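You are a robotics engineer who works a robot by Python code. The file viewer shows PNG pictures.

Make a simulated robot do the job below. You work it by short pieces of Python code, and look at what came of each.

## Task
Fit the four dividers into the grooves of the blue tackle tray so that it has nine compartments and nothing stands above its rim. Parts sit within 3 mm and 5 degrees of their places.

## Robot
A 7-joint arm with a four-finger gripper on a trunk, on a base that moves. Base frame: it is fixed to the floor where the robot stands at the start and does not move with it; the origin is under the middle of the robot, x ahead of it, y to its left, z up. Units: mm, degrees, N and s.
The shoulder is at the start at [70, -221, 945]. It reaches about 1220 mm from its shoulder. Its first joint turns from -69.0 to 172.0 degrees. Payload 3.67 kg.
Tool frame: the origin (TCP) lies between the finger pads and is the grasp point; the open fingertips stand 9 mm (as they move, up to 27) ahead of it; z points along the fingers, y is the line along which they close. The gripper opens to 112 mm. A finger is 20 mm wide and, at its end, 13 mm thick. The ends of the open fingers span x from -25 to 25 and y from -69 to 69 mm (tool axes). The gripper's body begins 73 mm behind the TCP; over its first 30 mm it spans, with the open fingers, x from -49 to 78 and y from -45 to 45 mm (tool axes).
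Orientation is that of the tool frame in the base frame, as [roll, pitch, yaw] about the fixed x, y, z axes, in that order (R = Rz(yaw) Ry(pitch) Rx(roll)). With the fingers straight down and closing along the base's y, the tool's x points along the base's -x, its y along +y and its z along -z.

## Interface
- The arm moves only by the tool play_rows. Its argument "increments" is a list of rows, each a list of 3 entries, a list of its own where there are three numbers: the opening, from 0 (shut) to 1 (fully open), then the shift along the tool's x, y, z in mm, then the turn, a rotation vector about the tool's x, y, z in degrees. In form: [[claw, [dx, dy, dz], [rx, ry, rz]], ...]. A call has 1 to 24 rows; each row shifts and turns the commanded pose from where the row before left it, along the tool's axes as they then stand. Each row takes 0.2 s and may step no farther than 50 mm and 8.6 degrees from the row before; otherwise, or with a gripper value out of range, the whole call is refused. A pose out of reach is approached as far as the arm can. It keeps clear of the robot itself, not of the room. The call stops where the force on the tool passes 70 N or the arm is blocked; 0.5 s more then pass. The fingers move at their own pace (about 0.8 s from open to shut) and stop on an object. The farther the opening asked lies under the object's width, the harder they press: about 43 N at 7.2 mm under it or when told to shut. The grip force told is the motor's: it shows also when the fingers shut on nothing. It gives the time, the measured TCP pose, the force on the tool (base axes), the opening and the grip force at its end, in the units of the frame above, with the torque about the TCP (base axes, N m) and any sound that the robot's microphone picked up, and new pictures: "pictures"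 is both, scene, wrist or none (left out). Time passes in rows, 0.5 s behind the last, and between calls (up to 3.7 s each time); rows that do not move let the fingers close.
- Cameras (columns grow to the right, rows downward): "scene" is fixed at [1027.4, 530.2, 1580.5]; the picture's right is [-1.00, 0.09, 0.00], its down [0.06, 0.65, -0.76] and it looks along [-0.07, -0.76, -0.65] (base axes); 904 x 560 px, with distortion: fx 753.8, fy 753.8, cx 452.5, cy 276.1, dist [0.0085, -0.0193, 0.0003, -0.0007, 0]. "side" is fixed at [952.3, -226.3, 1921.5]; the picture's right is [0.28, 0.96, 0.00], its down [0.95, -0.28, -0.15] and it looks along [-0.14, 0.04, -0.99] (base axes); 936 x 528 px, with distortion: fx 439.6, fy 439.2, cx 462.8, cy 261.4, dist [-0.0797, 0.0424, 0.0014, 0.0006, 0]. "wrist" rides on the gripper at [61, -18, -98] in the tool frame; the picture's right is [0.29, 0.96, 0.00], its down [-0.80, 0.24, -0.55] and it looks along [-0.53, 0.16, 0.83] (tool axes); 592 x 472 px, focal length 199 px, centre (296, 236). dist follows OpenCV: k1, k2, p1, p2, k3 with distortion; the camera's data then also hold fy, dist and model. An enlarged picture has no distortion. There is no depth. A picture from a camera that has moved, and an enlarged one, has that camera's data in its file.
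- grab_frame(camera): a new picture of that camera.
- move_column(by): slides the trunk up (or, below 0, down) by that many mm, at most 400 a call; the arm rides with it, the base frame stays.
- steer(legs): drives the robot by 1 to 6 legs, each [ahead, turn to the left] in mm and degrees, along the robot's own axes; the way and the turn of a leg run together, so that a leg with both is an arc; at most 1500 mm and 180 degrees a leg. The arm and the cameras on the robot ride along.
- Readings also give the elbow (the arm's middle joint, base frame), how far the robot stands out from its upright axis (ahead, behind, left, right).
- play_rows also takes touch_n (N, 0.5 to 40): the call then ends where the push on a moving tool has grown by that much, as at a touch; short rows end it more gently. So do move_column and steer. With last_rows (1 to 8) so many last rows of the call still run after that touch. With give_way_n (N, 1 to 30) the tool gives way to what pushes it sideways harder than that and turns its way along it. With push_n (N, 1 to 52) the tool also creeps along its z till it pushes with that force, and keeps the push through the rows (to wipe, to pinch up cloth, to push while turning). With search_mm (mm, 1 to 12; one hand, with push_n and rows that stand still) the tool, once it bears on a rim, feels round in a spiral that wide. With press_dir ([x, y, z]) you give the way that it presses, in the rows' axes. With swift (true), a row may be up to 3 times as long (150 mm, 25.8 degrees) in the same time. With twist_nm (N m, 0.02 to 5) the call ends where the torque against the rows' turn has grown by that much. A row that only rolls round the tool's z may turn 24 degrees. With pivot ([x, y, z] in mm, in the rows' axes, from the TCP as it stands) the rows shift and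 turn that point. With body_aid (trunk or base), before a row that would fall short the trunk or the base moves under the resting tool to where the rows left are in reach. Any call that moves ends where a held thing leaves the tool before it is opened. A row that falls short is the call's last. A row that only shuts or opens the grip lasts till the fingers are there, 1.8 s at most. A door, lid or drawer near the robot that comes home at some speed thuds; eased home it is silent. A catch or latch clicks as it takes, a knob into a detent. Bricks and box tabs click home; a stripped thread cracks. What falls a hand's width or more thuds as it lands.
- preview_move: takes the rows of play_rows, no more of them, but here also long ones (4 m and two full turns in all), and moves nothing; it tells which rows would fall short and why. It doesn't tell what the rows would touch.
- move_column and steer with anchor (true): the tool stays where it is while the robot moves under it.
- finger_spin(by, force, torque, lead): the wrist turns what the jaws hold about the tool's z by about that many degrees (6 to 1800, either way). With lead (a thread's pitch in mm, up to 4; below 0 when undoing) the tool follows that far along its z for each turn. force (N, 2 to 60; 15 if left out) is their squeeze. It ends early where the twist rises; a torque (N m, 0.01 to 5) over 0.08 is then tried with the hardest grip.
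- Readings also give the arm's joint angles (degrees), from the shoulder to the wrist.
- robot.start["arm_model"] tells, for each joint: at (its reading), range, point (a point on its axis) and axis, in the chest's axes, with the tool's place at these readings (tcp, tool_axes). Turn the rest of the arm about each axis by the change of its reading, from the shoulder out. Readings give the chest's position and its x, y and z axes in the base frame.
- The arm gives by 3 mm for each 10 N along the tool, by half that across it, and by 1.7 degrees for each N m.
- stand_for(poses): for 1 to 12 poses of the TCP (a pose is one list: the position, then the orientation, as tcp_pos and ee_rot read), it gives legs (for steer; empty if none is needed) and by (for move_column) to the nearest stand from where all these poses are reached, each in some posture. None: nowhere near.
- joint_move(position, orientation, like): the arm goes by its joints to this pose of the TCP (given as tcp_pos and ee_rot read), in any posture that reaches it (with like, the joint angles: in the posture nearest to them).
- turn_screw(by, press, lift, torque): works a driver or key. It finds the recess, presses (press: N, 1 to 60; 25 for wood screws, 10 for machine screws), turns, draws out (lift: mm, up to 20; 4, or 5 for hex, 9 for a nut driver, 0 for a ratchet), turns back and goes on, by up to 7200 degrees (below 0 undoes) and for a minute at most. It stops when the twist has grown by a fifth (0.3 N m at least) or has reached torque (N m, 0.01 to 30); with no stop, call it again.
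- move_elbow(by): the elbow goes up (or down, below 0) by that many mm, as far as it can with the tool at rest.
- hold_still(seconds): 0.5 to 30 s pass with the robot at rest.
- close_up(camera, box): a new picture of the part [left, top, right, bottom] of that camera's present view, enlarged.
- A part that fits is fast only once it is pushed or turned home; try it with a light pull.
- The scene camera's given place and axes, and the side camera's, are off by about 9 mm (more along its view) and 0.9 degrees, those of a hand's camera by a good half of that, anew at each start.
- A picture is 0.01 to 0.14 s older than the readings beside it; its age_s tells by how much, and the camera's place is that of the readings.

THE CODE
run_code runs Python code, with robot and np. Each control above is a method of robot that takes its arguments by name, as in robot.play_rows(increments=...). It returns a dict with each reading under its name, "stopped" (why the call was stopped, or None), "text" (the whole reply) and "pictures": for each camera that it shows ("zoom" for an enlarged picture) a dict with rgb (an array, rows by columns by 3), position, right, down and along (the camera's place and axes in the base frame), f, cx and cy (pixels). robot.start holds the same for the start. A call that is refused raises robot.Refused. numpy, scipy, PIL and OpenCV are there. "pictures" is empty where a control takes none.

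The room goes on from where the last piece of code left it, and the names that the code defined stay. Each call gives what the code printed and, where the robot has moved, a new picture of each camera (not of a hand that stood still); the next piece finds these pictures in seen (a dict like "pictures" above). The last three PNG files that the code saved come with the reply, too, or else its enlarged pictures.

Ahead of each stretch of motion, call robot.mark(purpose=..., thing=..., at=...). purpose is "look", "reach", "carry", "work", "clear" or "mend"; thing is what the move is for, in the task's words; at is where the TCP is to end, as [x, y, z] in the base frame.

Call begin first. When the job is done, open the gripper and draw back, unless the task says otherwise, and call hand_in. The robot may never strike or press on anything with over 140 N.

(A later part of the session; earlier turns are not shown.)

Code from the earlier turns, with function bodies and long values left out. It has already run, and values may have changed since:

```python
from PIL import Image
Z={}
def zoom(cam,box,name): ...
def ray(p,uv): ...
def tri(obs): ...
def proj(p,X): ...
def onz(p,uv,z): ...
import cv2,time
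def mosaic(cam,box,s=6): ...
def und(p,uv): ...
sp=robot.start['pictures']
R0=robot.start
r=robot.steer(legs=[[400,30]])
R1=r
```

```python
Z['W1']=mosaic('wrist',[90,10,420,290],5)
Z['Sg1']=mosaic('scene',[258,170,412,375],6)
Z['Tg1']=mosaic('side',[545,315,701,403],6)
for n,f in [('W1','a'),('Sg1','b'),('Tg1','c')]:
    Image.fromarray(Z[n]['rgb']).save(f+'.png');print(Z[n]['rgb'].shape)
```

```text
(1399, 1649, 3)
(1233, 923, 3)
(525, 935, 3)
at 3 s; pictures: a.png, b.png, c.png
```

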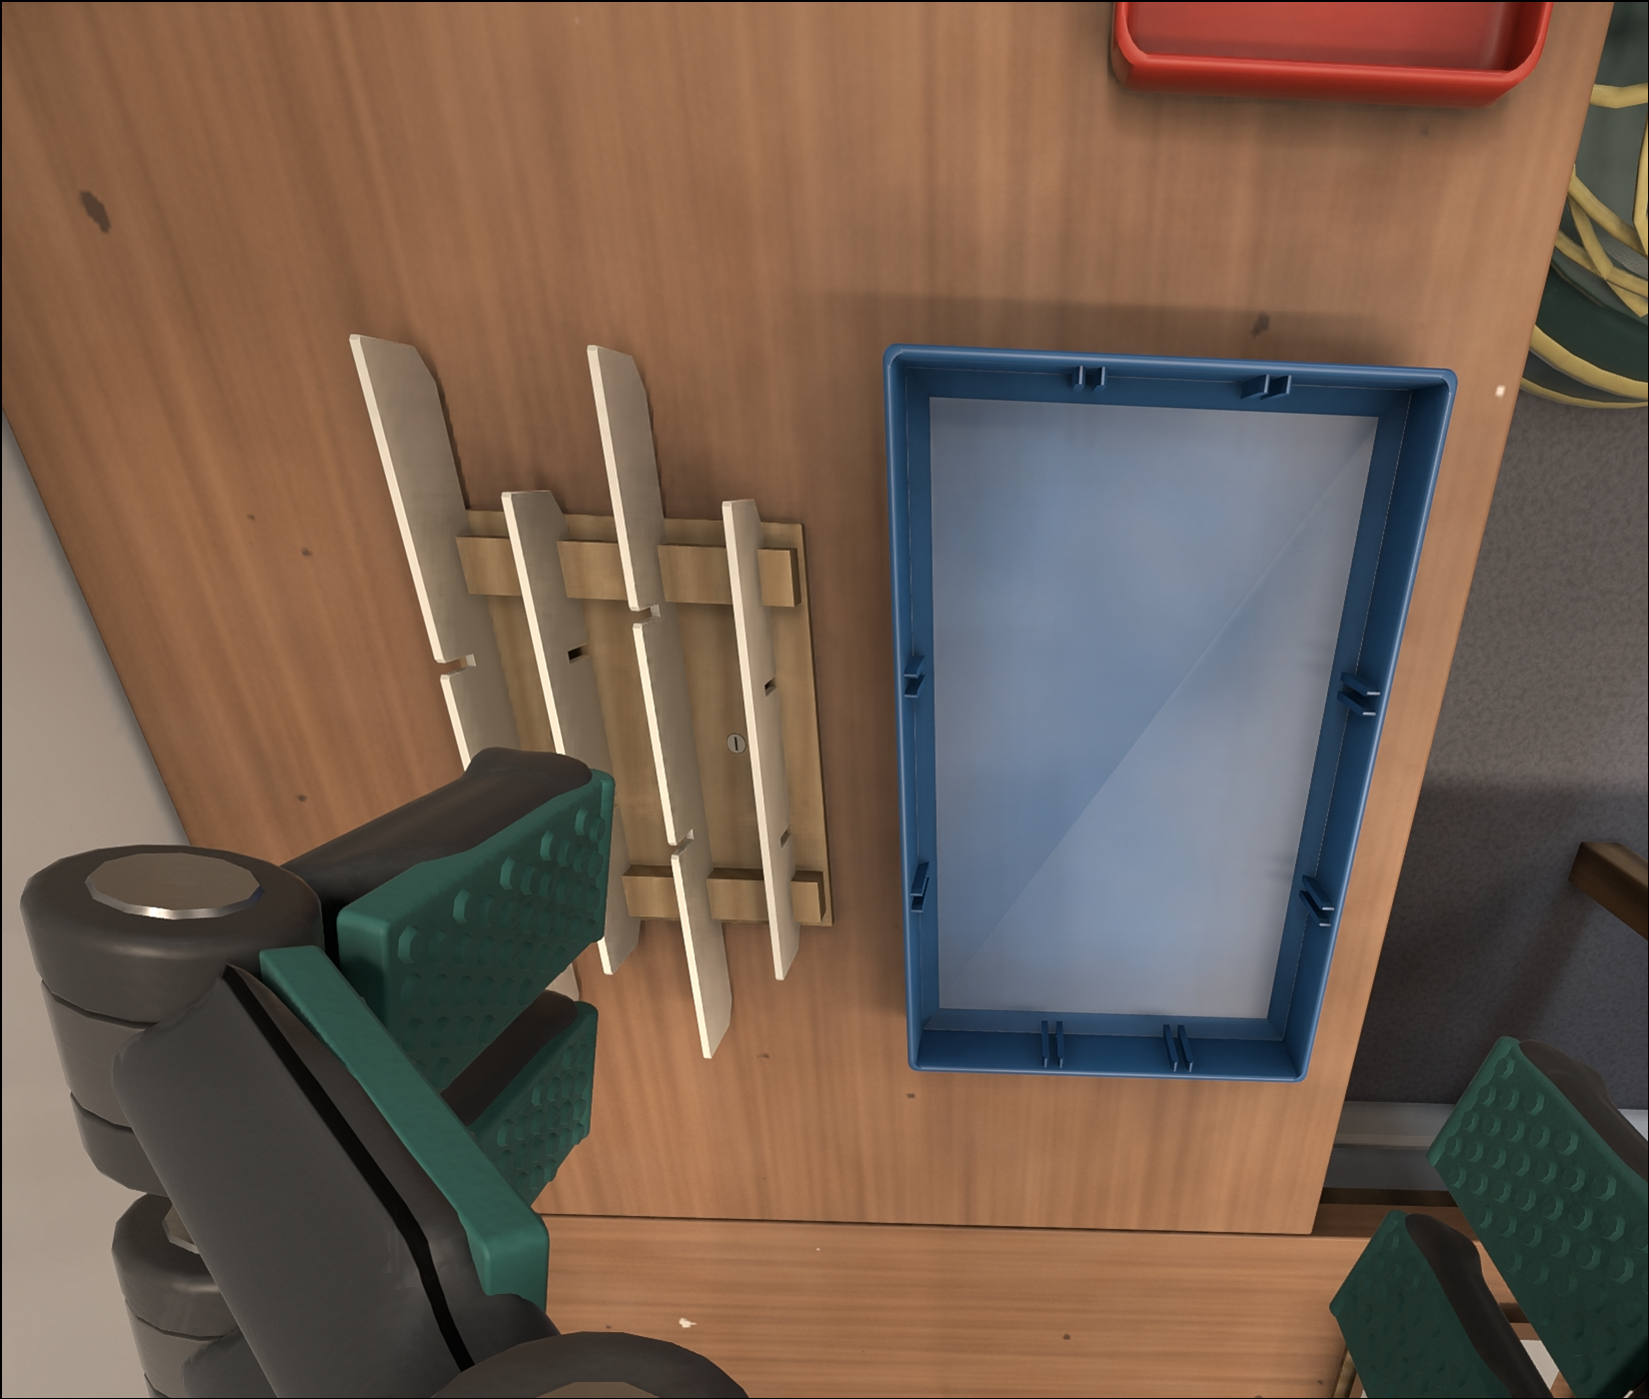

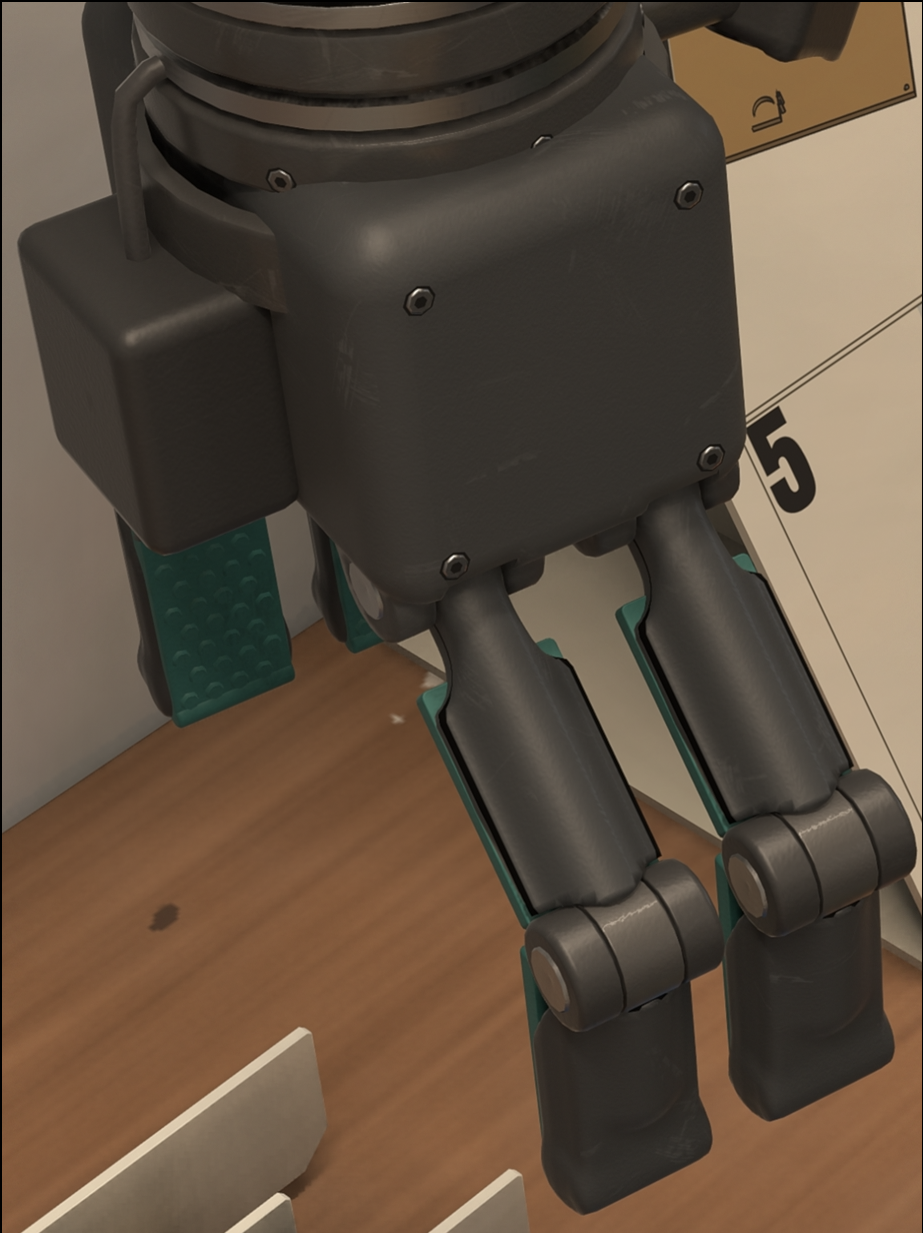

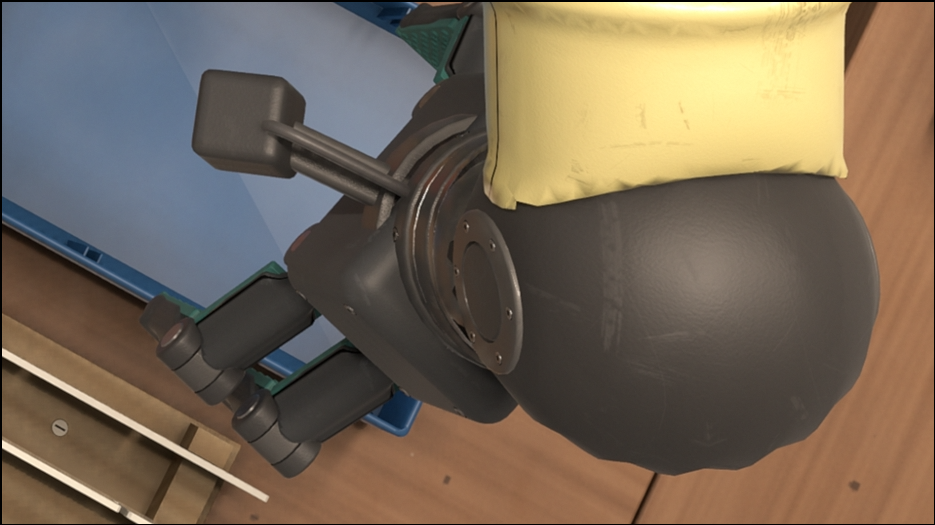

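```python
from scipy.spatial.transform import Rotation as Rot
from scipy.optimize import least_squares
np.set_printoptions(precision=4,suppress=True,linewidth=160)
def pose(r): return np.array(r['tcp_pos'],float),Rot.from_euler('xyz',r['ee_rot'],degrees=True).as_matrix()
def camR(p):
    M=np.stack([p['right'],p['down'],p['along']],1);u,s,vt=np.linalg.svd(M);return u@vt
AM=robot.start['arm_model']
def fk(r):
    q=np.radians(np.array(r['joint angles'])-np.array(AM['at']))
    p=np.array(AM['tcp'],float);R=np.array(AM['tool_axes'],float).T
    for i in range(6,-1,-1):
        a=np.array(AM['axis'][i]);a=a/np.linalg.norm(a);Q=Rot.from_rotvec(a*q[i]).as_matrix();c=np.array(AM['point'][i]);p=Q@(p-c)+c;R=Q@R
    Cc=np.array(r['chest axes']).T
    return Cc@p+np.array(r['chest position']),Cc@R
for r,n in [(R0,'W0'),(R1,'W1')]:
    p,R=pose(r);print(r['tcp_pos'],r['ee_rot'],fk(r)[0]);print(Z[n]['position'],R.T@(Z[n]['position']-p));print(R.T@camR(Z[n]));print(camR(Z[n])[2])
def blob(n,uv,rad):
    im=Z[n]['rgb'].astype(np.float32);u,v=uv
    for it in range(3):
        R_=int(rad*1.6)+2;pa=np.stack([cv2.getRectSubPix(im[...,c],(2*R_+1,2*R_+1),(float(u),float(v))) for c in range(3)],-1)
        yy,xx=np.mgrid[-R_:R_+1,-R_:R_+1];rr=np.hypot(xx,yy)
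        bg=np.median(pa[(rr>rad*1.15)&(rr<=R_)],0);d=cv2.GaussianBlur(np.linalg.norm(pa-bg,axis=-1),(0,0),0.8)*(rr<=rad*1.15)
        w=np.clip((d-0.35*d.max())/(0.25*d.max()),0,1);u+=(w*xx).sum()/w.sum();v+=(w*yy).sum()/w.sum()
    return (float(u),float(v))
k=2758/2576
def sd(u,v): return ((u+.5)*k-.5,(v+.5)*k-.5)
OB=[]
def add(name,img,uv,rad=None,sig=1.0):
    q=blob(img,uv,rad) if rad else uv
    if rad and np.hypot(q[0]-uv[0],q[1]-uv[1])>1.5: print('moved',name,img,np.round(uv,1),np.round(q,1))
    OB.append((name,img,q,sig))
for nm,l in {'w1':[('S0',sd(2118,1010),11),('T0',(533,181),6),('W1',(1500,391),8)],
'd1':[('S0',sd(620,240),9),('T0',(228,1079),6),('W1',(306,552),7)],
'd2':[('S0',sd(613,187),7),('T0',(191,1100),5),('W1',(251,517),6)],
'd3':[('S0',sd(242,384),10),('t_rack',(379,507),5),('W1',(302,798),7)],
'd4':[('S0',sd(514,1009),12),('T0',(702,932),7)],
'd5':[('S0',sd(286,1134),12),('T0',(787,1014),7),('W1',(764,1056),7)],
'd6':[('T0',(896,894),7),('W1',(910,1096),7)],
'dbig':[('t_rack',(92,340),12),('W1',(95,211),26),('Sg1',(164,917),20)],
'd7':[('T0',(423,324),9),('W1',(1261,324),14)],
'x2':[('T0',(1048,1118),4),('W1',(818,1249),4)],
'w3':[('Sb0',(961,464),6),('Tb0',(607,231),5),('W0',(696,390),4)],
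'd8':[('Sb0',(525,85),7),('Tb0',(124,620),8),('W0',(213,441),6)]}.items():
    for img,uv,rad in l: add(nm,img,uv,rad,0.7)
for nm,l in {'rs1':[('T0',(505.7,841.7)),('W1',(736.3,743))],
'sc1':[('Sb0',(1094,248)),('Tb0',(319,107)),('W0',(580,168))],'sc2':[('Sb0',(666,65)),('Tb0',(92,485)),('W0',(233,355))],
'sc3':[('Sb0',(583,820)),('Tb0',(1071,511)),('T0',(148,31)),('S0',sd(2497,393))],'sc4':[('Sb0',(111,548)),('Tb0',(855,907))],
'e1':[('Sb0',(359,551)),('Tb0',(938,687)),('W0',(658,773))],'e2':[('Sb0',(153,439)),('Tb0',(837,872)),('W0',(540,811))],
'y1':[('Sb0',(648,566)),('Tb0',(833,471))],'y2':[('Sb0',(655,587)),('Tb0',(856,465))],
'g-+0':[('Sg0',(471,90)),('Sg1',(455,566)),('Tg0',(568,271))],'g++0':[('Sg0',(647,84)),('Sg1',(710,458)),('Tg0',(541,161))],
'g-+1':[('Sg1',(419,301)),('Tg0',(520,210))],'g++1':[('Sg1',(689,195)),('Tg0',(490,92))],'g+-1':[('Tg1',(350,311))],'g--1':[('Tg1',(459,412))]}.items():
    for img,uv in l: add(nm,img,uv,None,1.0)
for n in Z:
    if 'cam' not in Z[n]: Z[n]['cam']='scene' if n[0]=='s' else 'side'
```

```text
[548.9, -421.4, 1104.0] [180.0, -0.1, 180.0] [ 548.0387 -423.6268 1102.9887]
[ 487.9 -440.4 1200.4] [ 61.1682 -19.     -96.2934]
[[ 0.2888 -0.7969 -0.5306]
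 [ 0.9574  0.2399  0.1608]
 [-0.0009 -0.5545  0.8322]]
[ 0.0014  0.5531 -0.8331]
[1070.0, 14.2, 1102.8] [-180.0, 0.0, -149.9] [1069.6748   13.5663 1104.2664]
[1025.7  -33.  1201.1] [ 61.9975 -18.6182 -98.3   ]
[[ 0.2884 -0.7972 -0.5303]
 [ 0.9575  0.239   0.1615]
 [-0.002  -0.5543  0.8323]]
[ 0.002   0.5543 -0.8323]
moved d7 W1 [1261  324] [1259.6  327.6]
moved w3 Tb0 [607 231] [605.9 232.3]
moved d8 Sb0 [525  85] [524.   83.8]
moved d8 W0 [213 441] [211.6 442.8]
at 3 s; pictures: none, as the robot has not moved
```

```python
WC=np.array([61.4,-18.4,-97.6])
WR=Rot.from_matrix([pose(R0)[1].T@camR(Z['W0']),pose(R1)[1].T@camR(Z['W1'])]).mean().as_matrix()
POSE={}
def regpose(i,r,w,imgs):
    p,R=pose(r);R2=camR(w)@WR.T;Rm=Rot.from_matrix([R,R2]).mean().as_matrix();p2=w['position']-Rm@WC
    POSE[i]=((p+p2)/2,Rm)
    for n in imgs: Z[n]['pi']=i
regpose(0,R0,Z['W0'],['W0','Sg0','Tg0']);regpose(1,R1,Z['W1'],['W1','Sg1','Tg1'])
NOM={c:(np.array(sp[c]['position']),camR(sp[c])) for c in ['scene','side']}
def rv(v): return cv2.Rodrigues(np.radians(np.asarray(v,float)))[0]
class Par:
    def __init__(s): s.v={};s.pr={}
    def add(s,k,val,sig=None):
        if k not in s.v:
            s.v[k]=np.atleast_1d(np.array(val,float))
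            if sig is not None: s.pr[k]=(s.v[k].copy(),np.array(sig,float))
PA=Par()
for c in ['scene','side']: PA.add(c,np.zeros(6),[7,7,7,.6,.6,.6])
PA.add('wrist',np.zeros(6),[4,4,4,.4,.4,.4]);PA.add('tz',820);PA.add('bz',828);PA.add('gs',[21,30,-78,-125]);PA.add('goff',[0,0],[.3,.3])
def toolpose(V,i):
    p,R=POSE[i];d=V.get(('p',i),np.zeros(6));return p+d[:3],rv(d[3:])@R
def cam(V,n):
    z=Z[n] if isinstance(n,str) else n;c=z['cam'];d=V[c]
    if c=='wrist':
        p,R=toolpose(V,z['pi']);o=p+R@(WC+d[:3]);M=R@rv(d[3:])@WR
    else: o=NOM[c][0]+d[:3];M=rv(d[3:])@NOM[c][1]
    return dict(position=o,right=M[:,0],down=M[:,1],along=M[:,2],f=z['f'],cx=z['cx'],cy=z['cy'])
def point(V,nm,img):
    if nm[0]=='g':
        g=V['gs'];x=np.array([g[0]*(1 if nm[1]=='+' else -1)+V['goff'][0],g[1]*(1 if nm[2]=='+' else -1)+V['goff'][1],g[2+int(nm[3])]]);p,R=toolpose(V,Z[img]['pi']);return p+R@x
    x=V[('x',nm)]
    if len(x)==2: return np.r_[x,V['bz'] if nm[:2]=='sc' else V['tz']]
    return x
EXTRA=[]
def resid(V):
    cs={n:cam(V,n) for n in {o[1] for o in OB}}
    out=[(proj(cs[img],point(V,nm,img))-np.array(uv))/sig for nm,img,uv,sig in OB]
    for f in EXTRA: out.append(f(V))
    return np.concatenate(out)
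def solve(keys=None,fun=None,verbose=True):
    fun=fun or resid
    for i in POSE: PA.add(('p',i),np.zeros(6),[.5,.5,.5,.05,.05,.05])
    for nm in {o[0] for o in OB}:
        if nm[0]!='g' and ('x',nm) not in PA.v:
            X,_=tri([(cam(PA.v,o[1]),o[2]) for o in OB if o[0]==nm]);PA.add(('x',nm),X[:2] if nm[0] in 'wd' or nm[:2]=='sc' else X)
    keys=keys or list(PA.v);idx=np.cumsum([0]+[len(PA.v[k]) for k in keys])
    def un(x):
        V=dict(PA.v);V.update({k:x[idx[i]:idx[i+1]] for i,k in enumerate(keys)});return V
    x0=np.concatenate([PA.v[k] for k in keys])
    def F(dx):
        V=un(x0+dx);e=fun(V);e=np.sign(e)*np.sqrt(2*2.25*(np.sqrt(1+e*e/2.25)-1))
        return np.concatenate([e]+[(V[k]-PA.pr[k][0])/PA.pr[k][1] for k in keys if k in PA.pr])
    def J(dx):
        f0=F(dx);return np.stack([(F(dx+1e-3*np.eye(len(dx))[i])-f0)/1e-3 for i in range(len(dx))],1)
    s=least_squares(F,np.zeros(len(x0)),jac=J,method='lm',max_nfev=25,ftol=1e-6);PA.v.update({k:v.copy() for k,v in un(x0+s.x).items()})
    sdv=np.sqrt(np.diag(np.linalg.pinv(s.jac.T@s.jac)));PA.sd={k:sdv[idx[i]:idx[i+1]] for i,k in enumerate(keys)}
    if verbose: print('cost',2*s.cost,'n',len(s.fun),'par',len(x0))
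def report():
    for k in PA.v:
        if k[0]!='x' : print(k,np.round(PA.v[k],2),'+-',np.round(PA.sd.get(k,0),2))
    for nm,img,uv,sig in OB:
        e=proj(cam(PA.v,img),point(PA.v,nm,img))-np.array(uv)
        if np.linalg.norm(e)>1.8: print('res',nm,img,np.round(e,1))
solve();report();print(PA.v[('x','rs1')],PA.sd[('x','rs1')])
```

```text
cost 63.83703208177712 n 168 par 86
scene [-10.07 -23.01 -19.08   0.33  -0.01  -0.15] +- [0.97 1.06 3.2  0.05 0.05 0.07]
side [-1.33  2.96 -7.15  0.23 -0.18  0.03] +- [1.21 1.18 3.18 0.08 0.07 0.06]
wrist [ 4.37 -2.45 -8.65 -0.11  0.06 -0.22] +- [1.   1.01 3.13 0.11 0.12 0.08]
tz [820.05] +- [3.23]
bz [828.28] +- [3.24]
gs [  18.96   40.69  -86.78 -128.88] +- [0.06 0.28 3.17 3.16]
goff [-0.07  0.01] +- [0.3 0.3]
('p', 0) [-0.14 -0.08  0.01  0.02 -0.05 -0.04] +- [0.49 0.49 0.41 0.04 0.04 0.04]
('p', 1) [ 0.21  0.19  0.13 -0.04  0.03  0.04] +- [0.49 0.49 0.4  0.05 0.04 0.04]
res e2 W0 [-1.   1.5]
[1158.9269  -47.4577  825.8901] [1.0325 0.8835 3.9513]
at 3 s; pictures: none, as the robot has not moved
```

```python
np.set_printoptions(precision=2,suppress=True,linewidth=160)
from PIL import ImageDraw
def crop(n,c,half,s,pts=(),lines=(),gain=1.0):
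    im=Z[n]['rgb'];hx,hy=(half,half) if np.isscalar(half) else half
    x0,y0=int(c[0]-hx),int(c[1]-hy)
    M=np.array([[s,0,-s*x0],[0,s,-s*y0]],float)
    o=cv2.warpAffine(im,M,(int(2*hx*s),int(2*hy*s)),flags=cv2.INTER_CUBIC)
    if gain!=1: o=np.clip(255*(o/255.)**(1/gain),0,255).astype(np.uint8)
    for a,b in lines:
        cv2.line(o,tuple(int(16*s*t) for t in (a[0]-x0,a[1]-y0)),tuple(int(16*s*t) for t in (b[0]-x0,b[1]-y0)),(255,0,0),1,cv2.LINE_AA,4)
    for a in pts: cv2.circle(o,tuple(int(16*s*t) for t in (a[0]-x0,a[1]-y0)),32,(255,255,0),-1,cv2.LINE_AA,4)
    cv2.putText(o,f'{n} {x0},{y0} x{s}',(4,14),0,0.5,(255,255,255),1,cv2.LINE_AA)
    return o
def sheet(ims,nc,name):
    h=max(i.shape[0] for i in ims);w=max(i.shape[1] for i in ims);nr=-(-len(ims)//nc);o=np.zeros((nr*h,nc*w,3),np.uint8)
    for j,i in enumerate(ims): o[j//nc*h:j//nc*h+i.shape[0],j%nc*w:j%nc*w+i.shape[1]]=i
    Image.fromarray(o).save(name)
def padlines(n,y=56,z=9):
    p,R=toolpose(PA.v,Z[n]['pi']);c=cam(PA.v,n);L=[]
    for sy in (1,-1):
        for sx in (1,-1):
            q=[proj(c,p+R@np.array(t)) for t in [(5*sx,y*sy,z-30),(5*sx,y*sy,z),(25*sx,y*sy,z),(25*sx,y*sy,z-30)]];L+=list(zip(q[:-1],q[1:]))
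    return L
sheet([crop('Sg0',(290,260),125,2,lines=padlines('Sg0'),gain=1.5),crop('Sg1',(260,650),125,2,lines=padlines('Sg1'),gain=1.5),crop('Tg0',(360,440),62,4,lines=padlines('Tg0'),gain=1.5),crop('Tg0',(710,360),62,4,lines=padlines('Tg0'),gain=1.5),crop('W1',(520,960),250,1,lines=padlines('W1'),gain=1.5),crop('W1',(1420,1180),250,1,lines=padlines('W1'),gain=1.5)],3,'a.png')
```

```text
at 3 s; pictures: a.png
```

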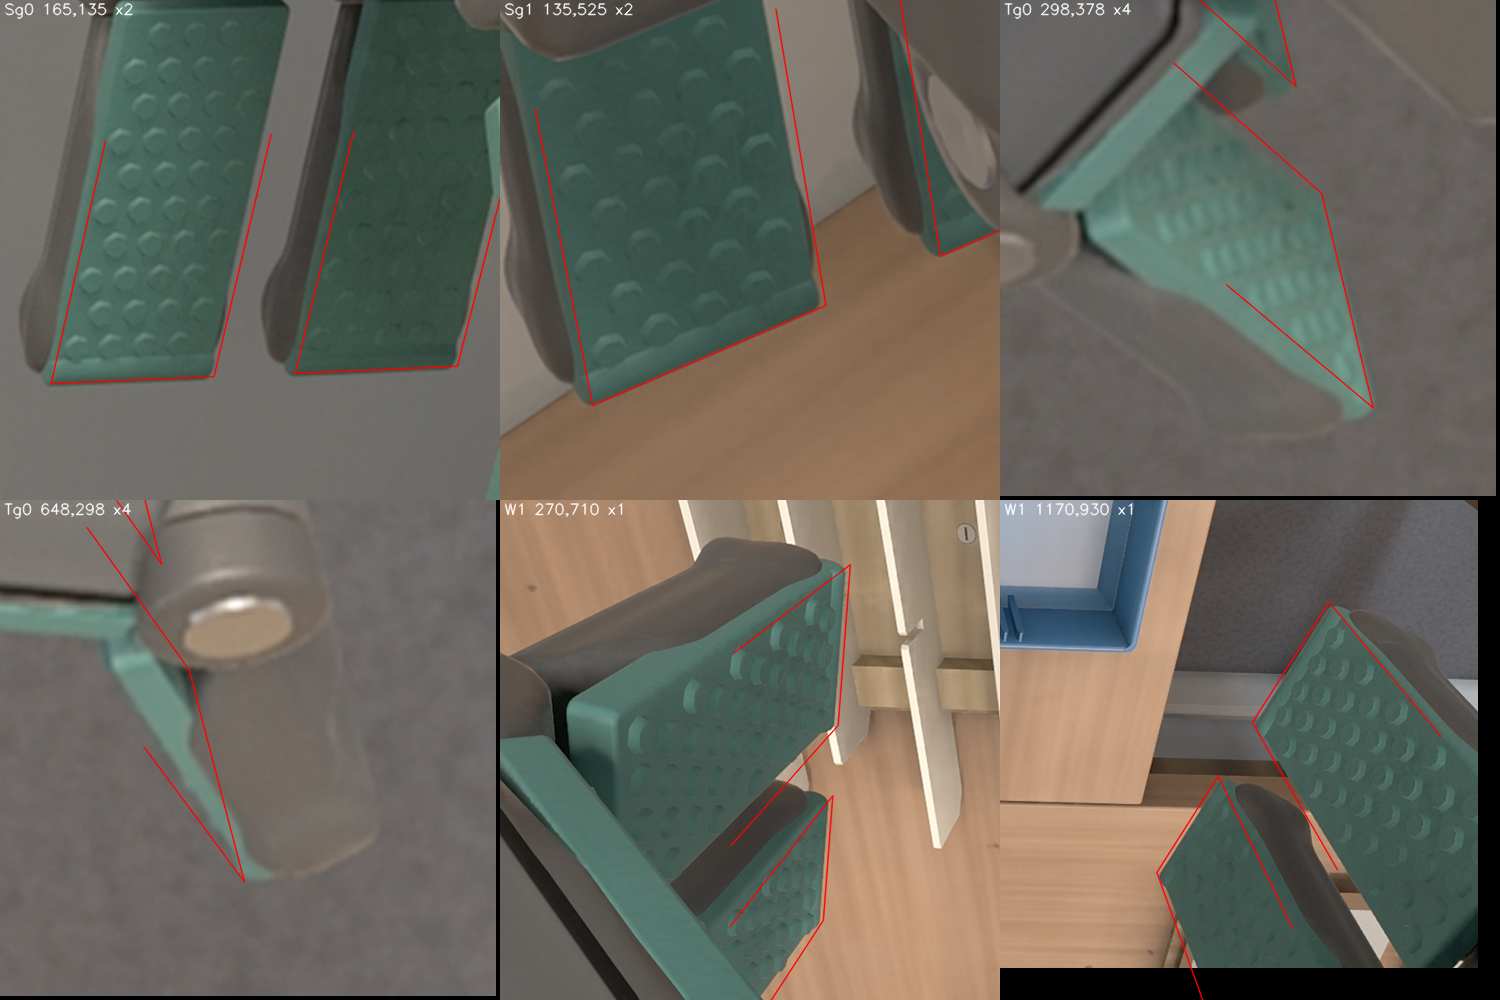

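```python
PA.add('pad',[5,25,56,9],[.5,.5,1,.3])
PADOB=[('W1',1,1,-1,(613,778)),('W1',1,0,-1,(604,936)),('W1',-1,0,-1,(597,1009)),('W1',-1,1,-1,(590,1131)),('W1',1,1,1,(1501,1037)),('W1',1,0,1,(1427,1154)),('W1',-1,0,1,(1391,1209)),('W1',-1,1,1,(1330,1304)),
('Sg1',-1,1,-1,(181,727)),('Sg1',-1,0,-1,(295,678)),('Sg0',-1,1,-1,(191,326.5)),('Sg0',-1,0,-1,(271.5,323.5)),('Sg0',1,0,-1,(312.5,322)),('Sg0',1,1,-1,(393,318.5))]
def padres(V):
    o=[]
    for n,sx,j,sy,uv in PADOB:
        p,R=toolpose(V,Z[n]['pi']);g=V['pad'];o.append((proj(cam(V,n),p+R@np.array([sx*g[j],sy*g[2],g[3]]))-uv)/2.5)
    return np.concatenate(o)
EXTRA.append(padres);solve();report()
sheet([crop('S0',sd(1607,600),85,3,gain=1.6),crop('S0',sd(875,960),85,3,gain=1.6),crop('W1',(1089,378),42,6,gain=1.6),crop('W1',(1052,1045),42,6,gain=1.6),crop('W1',(914,677),42,6,gain=1.6),crop('W1',(1360,695),42,6,gain=1.6)],3,'a.png')
sheet([crop('S0',sd(340,930),85,3,gain=1.2),crop('S0',sd(655,640),64,4,gain=1.2),crop('S0',sd(772,795),64,4,gain=1.2),crop('W1',(645,615),42,6),crop('W1',(385,370),64,4),crop('S0',sd(1140,290),85,3)],3,'b.png')
```

```text
cost 67.15577712444679 n 200 par 90
scene [ -9.73 -23.29 -18.99   0.33  -0.    -0.16] +- [0.9  0.93 1.07 0.05 0.04 0.05]
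side [-0.93  3.28 -6.96  0.2  -0.16  0.02] +- [1.04 1.01 1.04 0.06 0.06 0.06]
wrist [ 4.84 -2.45 -8.51 -0.08  0.01 -0.2 ] +- [0.36 0.28 0.47 0.07 0.08 0.07]
tz [820.1] +- [0.68]
bz [828.37] +- [0.7]
gs [  18.95   40.69  -87.   -129.08] +- [0.06 0.25 0.49 0.52]
goff [-0.13 -0.11] +- [0.23 0.25]
('p', 0) [-0.17 -0.03  0.    0.02 -0.05 -0.04] +- [0.49 0.48 0.4  0.04 0.04 0.04]
('p', 1) [ 0.24  0.14  0.13 -0.04  0.03  0.05] +- [0.48 0.48 0.4  0.04 0.04 0.04]
pad [ 5.17 24.84 56.58  9.  ] +- [0.15 0.16 0.24 0.3 ]
res e1 W0 [-0.3  1.8]
res e2 W0 [-0.9  1.5]
at 3 s; pictures: a.png, b.png
```

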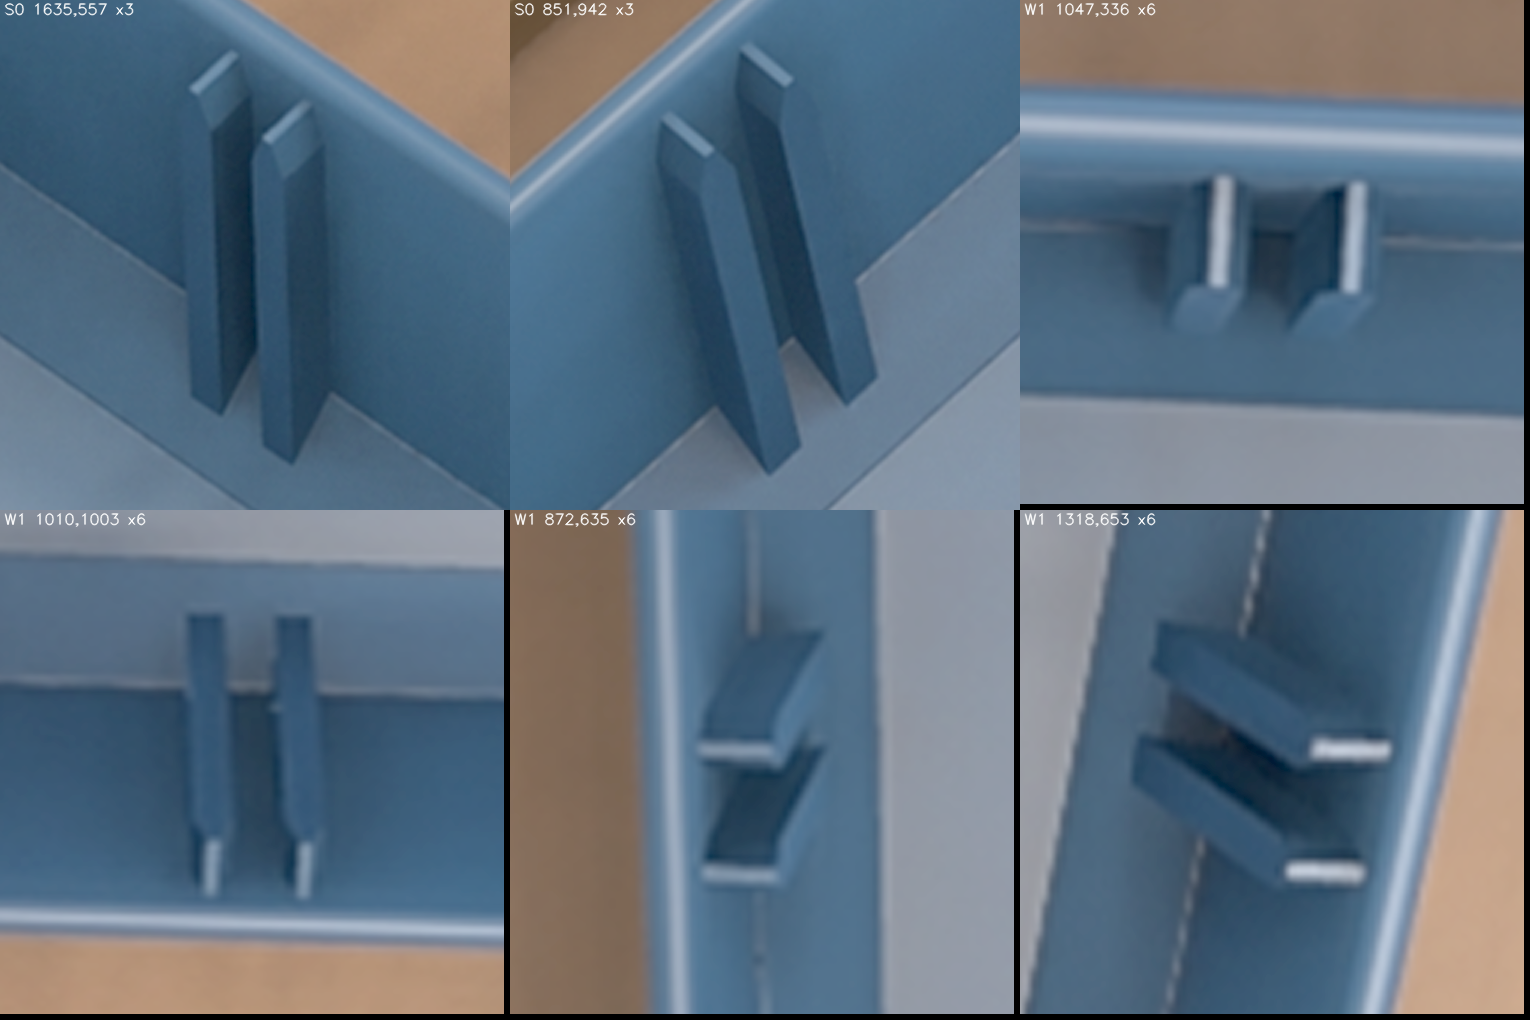

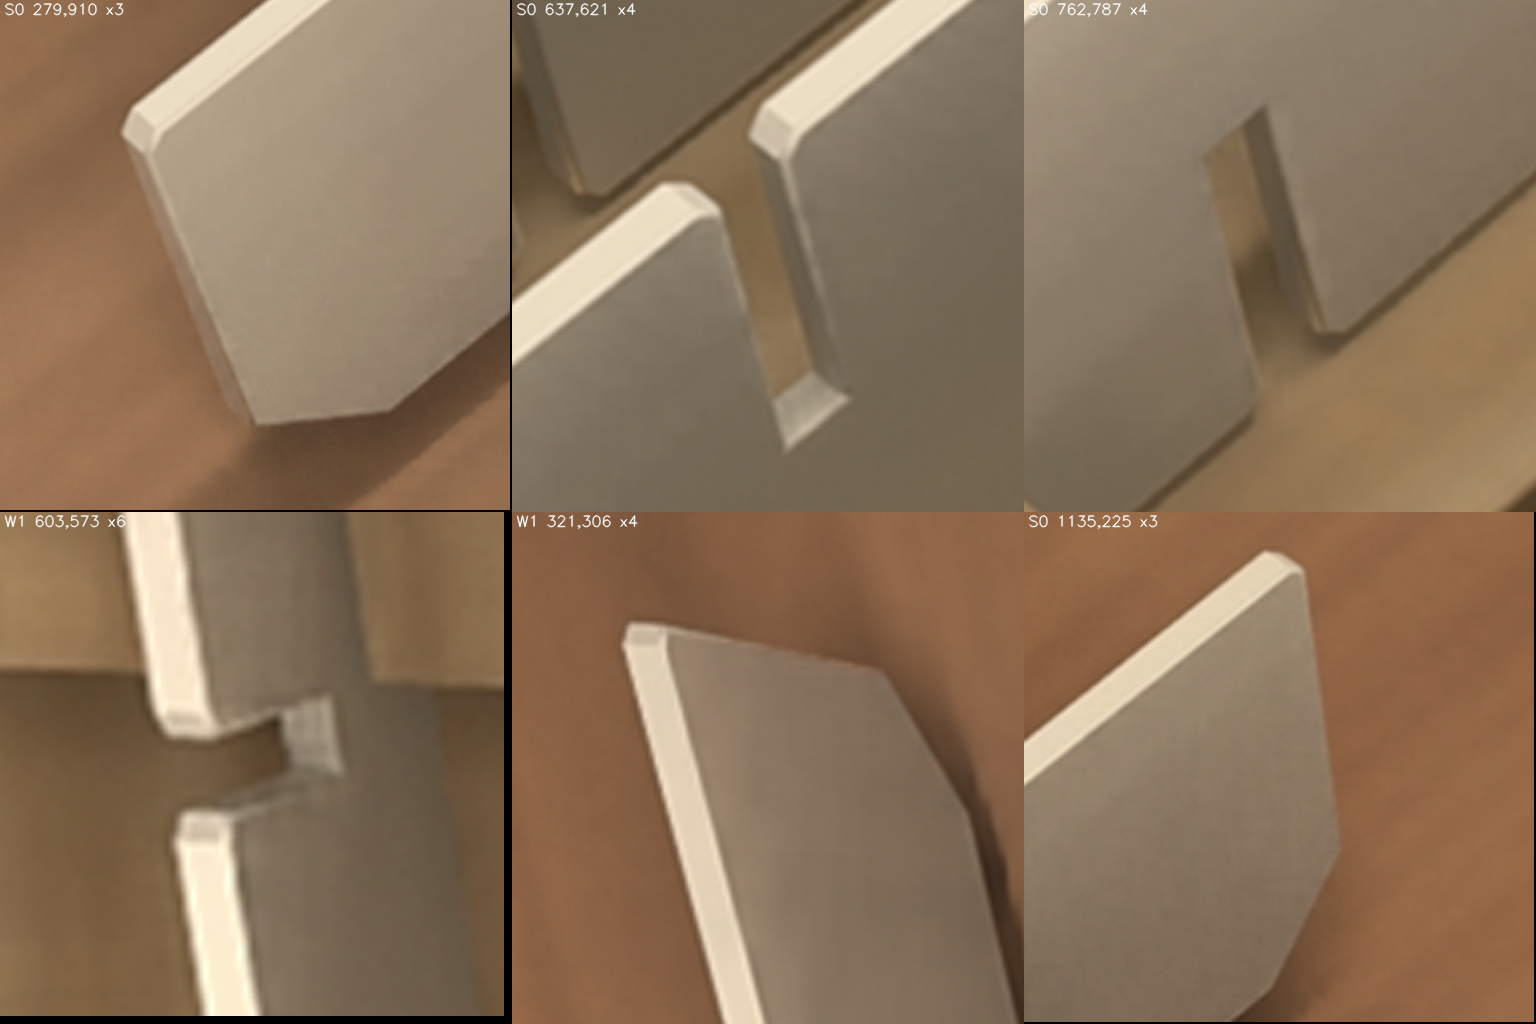

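```python
def Rz(a): return rv([0,0,a])
def t3(l): return tri([(cam(PA.v,n),uv) for n,uv in l])
a,e=t3([('W1',(1080.3,374.7)),('S0',(1706.7,581))]);b,e2=t3([('W1',(1102.7,375.5)),('S0',(1730.7,598))]);print(a,e,b,e2,np.linalg.norm(a-b))
PA.add('tray',[1060,45,45]);PA.add('td',[112,76,39,26.5,3.5,a[2]]) # rib-centre x, rib-centre y, groove x, groove y, half pitch, z
def ribpt(V,key,tr=None):
    w,s,g,j=key;d=V['td'];t=V['tray'] if tr is None else tr
    q=np.array([s*d[0],g*d[3]+j*d[4],d[5]]) if w=='x' else np.array([g*d[2]+j*d[4],s*d[1],d[5]])
    return Rz(t[2])@q+np.array([t[0],t[1],0])
RIB=[('W1',('x',-1,-1,-1),(1080.3,374.7)),('W1',('x',-1,-1,1),(1102.7,375.5)),('S0',('x',-1,-1,-1),(1706.7,581)),('S0',('x',-1,-1,1),(1730.7,598)),
('W1',('x',1,-1,-1),(1045.3,1062.7)),('W1',('x',1,-1,1),(1060.7,1063)),('W1',('y',-1,-1,-1),(909.8,674.8)),('W1',('y',-1,-1,1),(910.5,695.7)),('W1',('y',1,-1,-1),(1373,692.8)),('W1',('y',1,-1,1),(1368.8,713.3)),('S0',('y',-1,1,1),(910.3,986.7)),('S0',('y',-1,1,-1),(936.7,963.3))]
def ribres(V):
    cs={n:cam(V,n) for n in {o[0] for o in RIB}}
    return np.concatenate([(proj(cs[n],ribpt(V,k))-uv)/0.7 for n,k,uv in RIB])
solve(['tray','td'],ribres);print(PA.v['tray'],PA.v['td'])
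KEYS=[(w,s,g,j) for w in 'xy' for s in (-1,1) for g in (-1,1) for j in (-1,1)]
def ribshow(n,name,half=30,s=6):
    c=cam(PA.v,n);ims=[]
    for i in range(0,16,2):
        q=[proj(c,ribpt(PA.v,k)) for k in KEYS[i:i+2]];m=(q[0]+q[1])/2;h,w=Z[n]['rgb'].shape[:2]
        if 0<m[0]<w and 0<m[1]<h: ims.append(crop(n,m,half,s,pts=q,gain=1.5))
    sheet(ims,4,name)
ribshow('W1','a.png');ribshow('S0','b.png');ribshow('T0','c.png')
```

```text
[997.71 -42.53 861.86] [0.058812113328568866, 0.058812113328323236] [993.31 -38.14 861.72] [0.011751977485103513, 0.011751977485257423] 6.2103213190826825
cost 295.6855450972462 n 24 par 9
[1063.47   58.93   45.18] [118.25  75.06  36.41  21.71   3.12 861.81]
at 3 s; pictures: a.png, b.png, c.png
```

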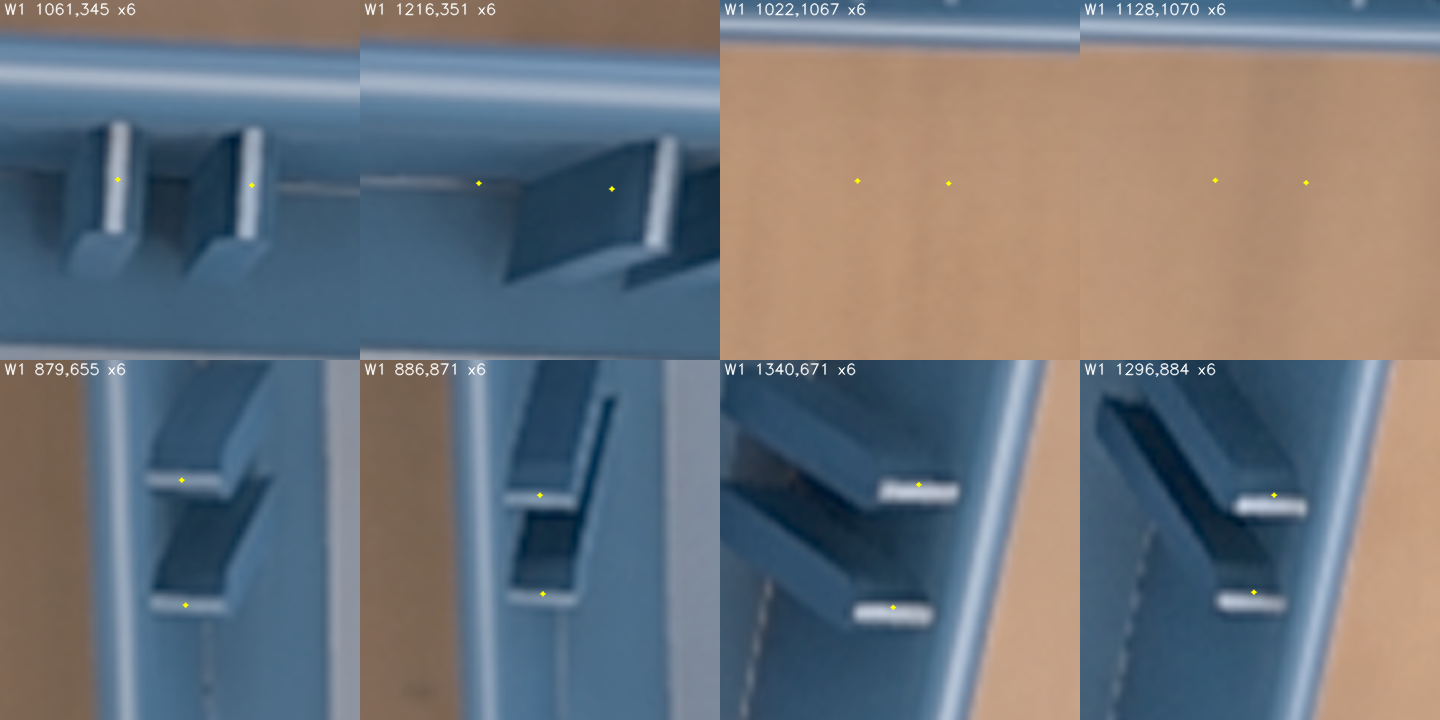

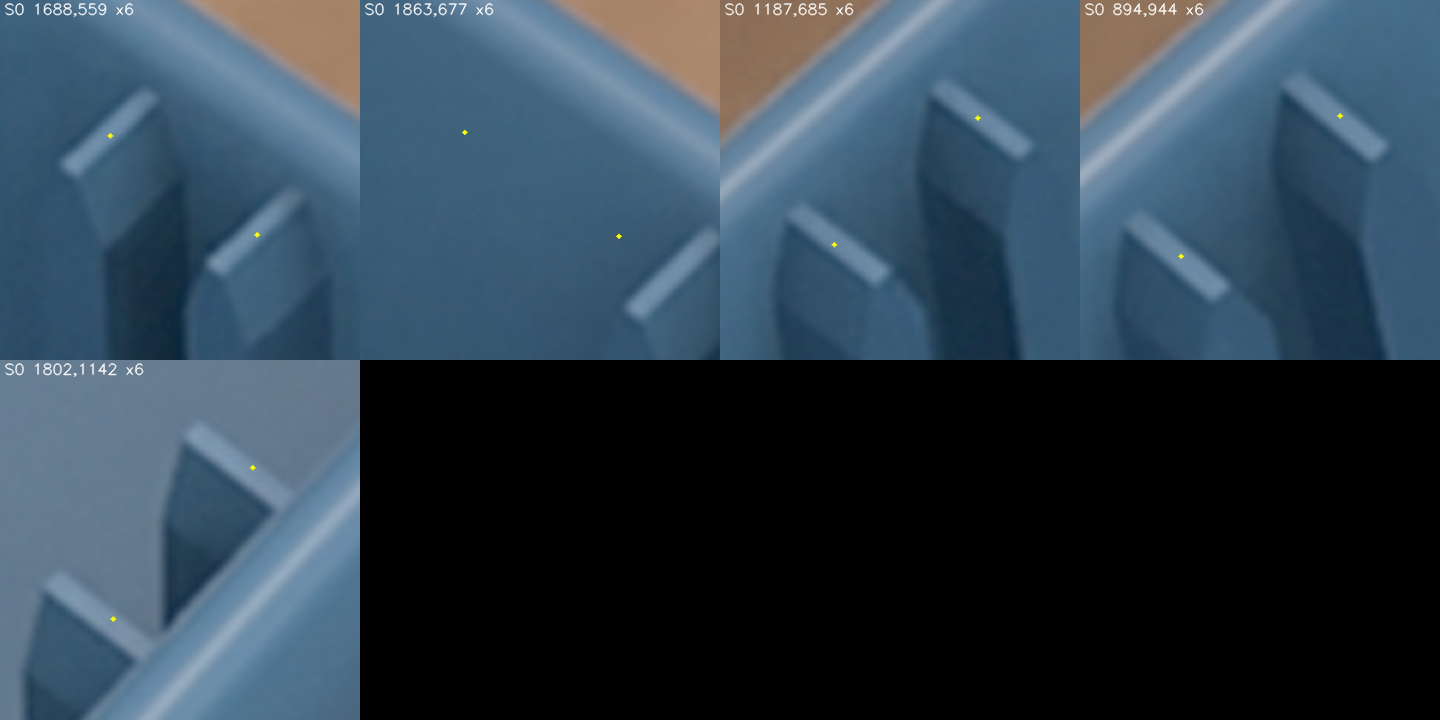

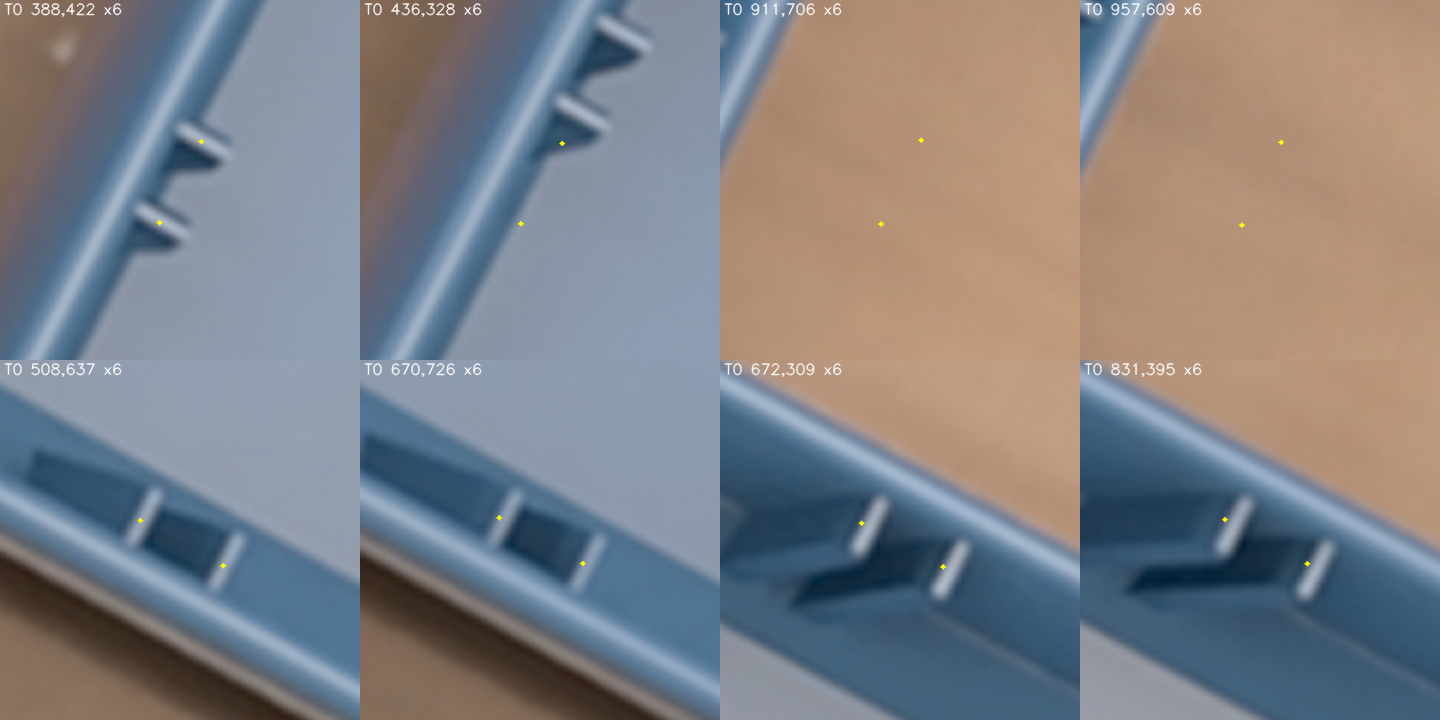

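```python
PA.v['td']=np.array([109,75,3.1,861.8,-27,46,-21.7,30.]);PA.v['tray']=np.array([1057,52,45.1])
def ribpt(V,key,tr=None):
    w,s,g,j=key;d=V['td'];t=V['tray'] if tr is None else tr;gi=(g+1)//2
    q=np.array([s*d[0],d[6+gi]+j*d[2],d[3]]) if w=='x' else np.array([d[4+gi]+j*d[2],s*d[1],d[3]])
    return Rz(t[2])@q+np.array([t[0],t[1],0])
RIB+=[('W1',('x',-1,1,-1),(1216+303/6,351+194/6))]
solve(['tray','td'],ribres);print(PA.v['tray'],PA.v['td'])
from scipy.ndimage import map_coordinates,gaussian_filter1d
def gray(n):
    if 'g' not in Z[n]: Z[n]['g']=Z[n]['rgb'].astype(np.float32).mean(-1)
    return Z[n]['g']
def samp(n,c,X,ch=None):
    q=proj(c,X);im=gray(n) if ch is None else Z[n]['rgb'][...,ch].astype(np.float32)
    return map_coordinates(im,[q[...,1],q[...,0]],order=1,cval=0)
def findrib(n,key,tr=None,rng=1.2):
    c=cam(PA.v,n);X=ribpt(PA.v,key,tr);R=Rz((PA.v['tray'] if tr is None else tr)[2]);a,b=(R[:,0],R[:,1]) if key[0]=='x' else (R[:,1],R[:,0])
    st=.05;A=np.arange(-3-rng,3+rng+1e-6,st);B=np.arange(-1.2-rng,1.2+rng+1e-6,st)
    im=samp(n,c,X+A[:,None,None]*a+B[None,:,None]*b).astype(np.float32)
    ta=np.arange(-3,3+1e-6,st);tb=np.arange(-1.2,1.2+1e-6,st)
    T=cv2.GaussianBlur(((abs(ta)[:,None]<2.1)&(abs(tb)[None]<.45)).astype(np.float32),(0,0),5)
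    m=cv2.matchTemplate(im,T,cv2.TM_CCOEFF_NORMED);i,j=np.unravel_index(m.argmax(),m.shape)
    return proj(c,X+(i*st-rng)*a+(j*st-rng)*b),m.max(),(i*st-rng,j*st-rng)
RIB=[]
for n in ['W1','S0','T0']:
    for k in KEYS:
        uv,q,d=findrib(n,k)
        if q>0.7: RIB.append((n,k,uv))
print(len(RIB));EXTRA.append(ribres);solve();report()
ribshow('W1','a.png');ribshow('T0','c.png')
# slots, roughly, from the side camera
c=cam(PA.v,'T0')
for nm,l in {'S2':[(373,725),(715,913)],'L2':[(259,754),(408,835),(570,926),(759,1030)],'S1':[(301,870),(643,1061)],'L1':[(185,898),(370,1002),(536,1096),(686,1181)]}.items():
    X=np.array([onz(c,uv,866) for uv in l]);print(nm,(X[:,:2]-PA.v['tray'][:2])@Rz(PA.v['tray'][2])[:2,:2])
```

```text
cost 0.9085045818665517 n 26 par 11
[1057.74   53.22   45.04] [110.14  75.     3.11 861.87 -28.18  44.78 -22.04  30.05]
30
cost 72.84281118434427 n 260 par 101
scene [ -9.59 -23.34 -19.41   0.31   0.01  -0.17] +- [0.88 0.92 1.01 0.04 0.04 0.05]
side [-0.78  3.32 -7.07  0.19 -0.15  0.01] +- [1.03 0.96 1.03 0.05 0.06 0.05]
wrist [ 4.69 -2.34 -8.42 -0.05  0.04 -0.18] +- [0.31 0.25 0.44 0.07 0.07 0.06]
tz [820.03] +- [0.66]
bz [828.34] +- [0.68]
gs [  18.95   40.71  -86.88 -128.94] +- [0.06 0.23 0.48 0.5 ]
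goff [-0.11 -0.16] +- [0.22 0.24]
('p', 0) [-0.17 -0.05  0.05  0.03 -0.06 -0.04] +- [0.49 0.48 0.4  0.04 0.04 0.04]
('p', 1) [ 0.24  0.16  0.09 -0.04  0.04  0.05] +- [0.48 0.48 0.4  0.04 0.04 0.04]
pad [ 5.16 24.82 56.5   9.  ] +- [0.15 0.16 0.21 0.3 ]
tray [1057.55   53.08   45.03] +- [0.56 0.56 0.06]
td [109.72  74.72   3.12 862.13 -27.98  44.98 -22.    29.96] +- [0.16 0.12 0.04 0.64 0.11 0.11 0.1  0.11]
res e1 W0 [-0.2  2. ]
res e2 W0 [-0.9  1.8]
S2 [[ -76.9  -127.39]
 [  75.59 -126.8 ]]
L2 [[-111.69 -159.34]
 [ -45.01 -158.63]
 [  27.35 -158.87]
 [ 110.54 -158.41]]
S1 [[ -76.14 -191.03]
 [  75.63 -190.83]]
L1 [[-111.52 -222.64]
 [ -28.88 -222.6 ]
 [  44.63 -222.78]
 [ 110.44 -222.97]]
at 3 s; pictures: a.png, c.png
```

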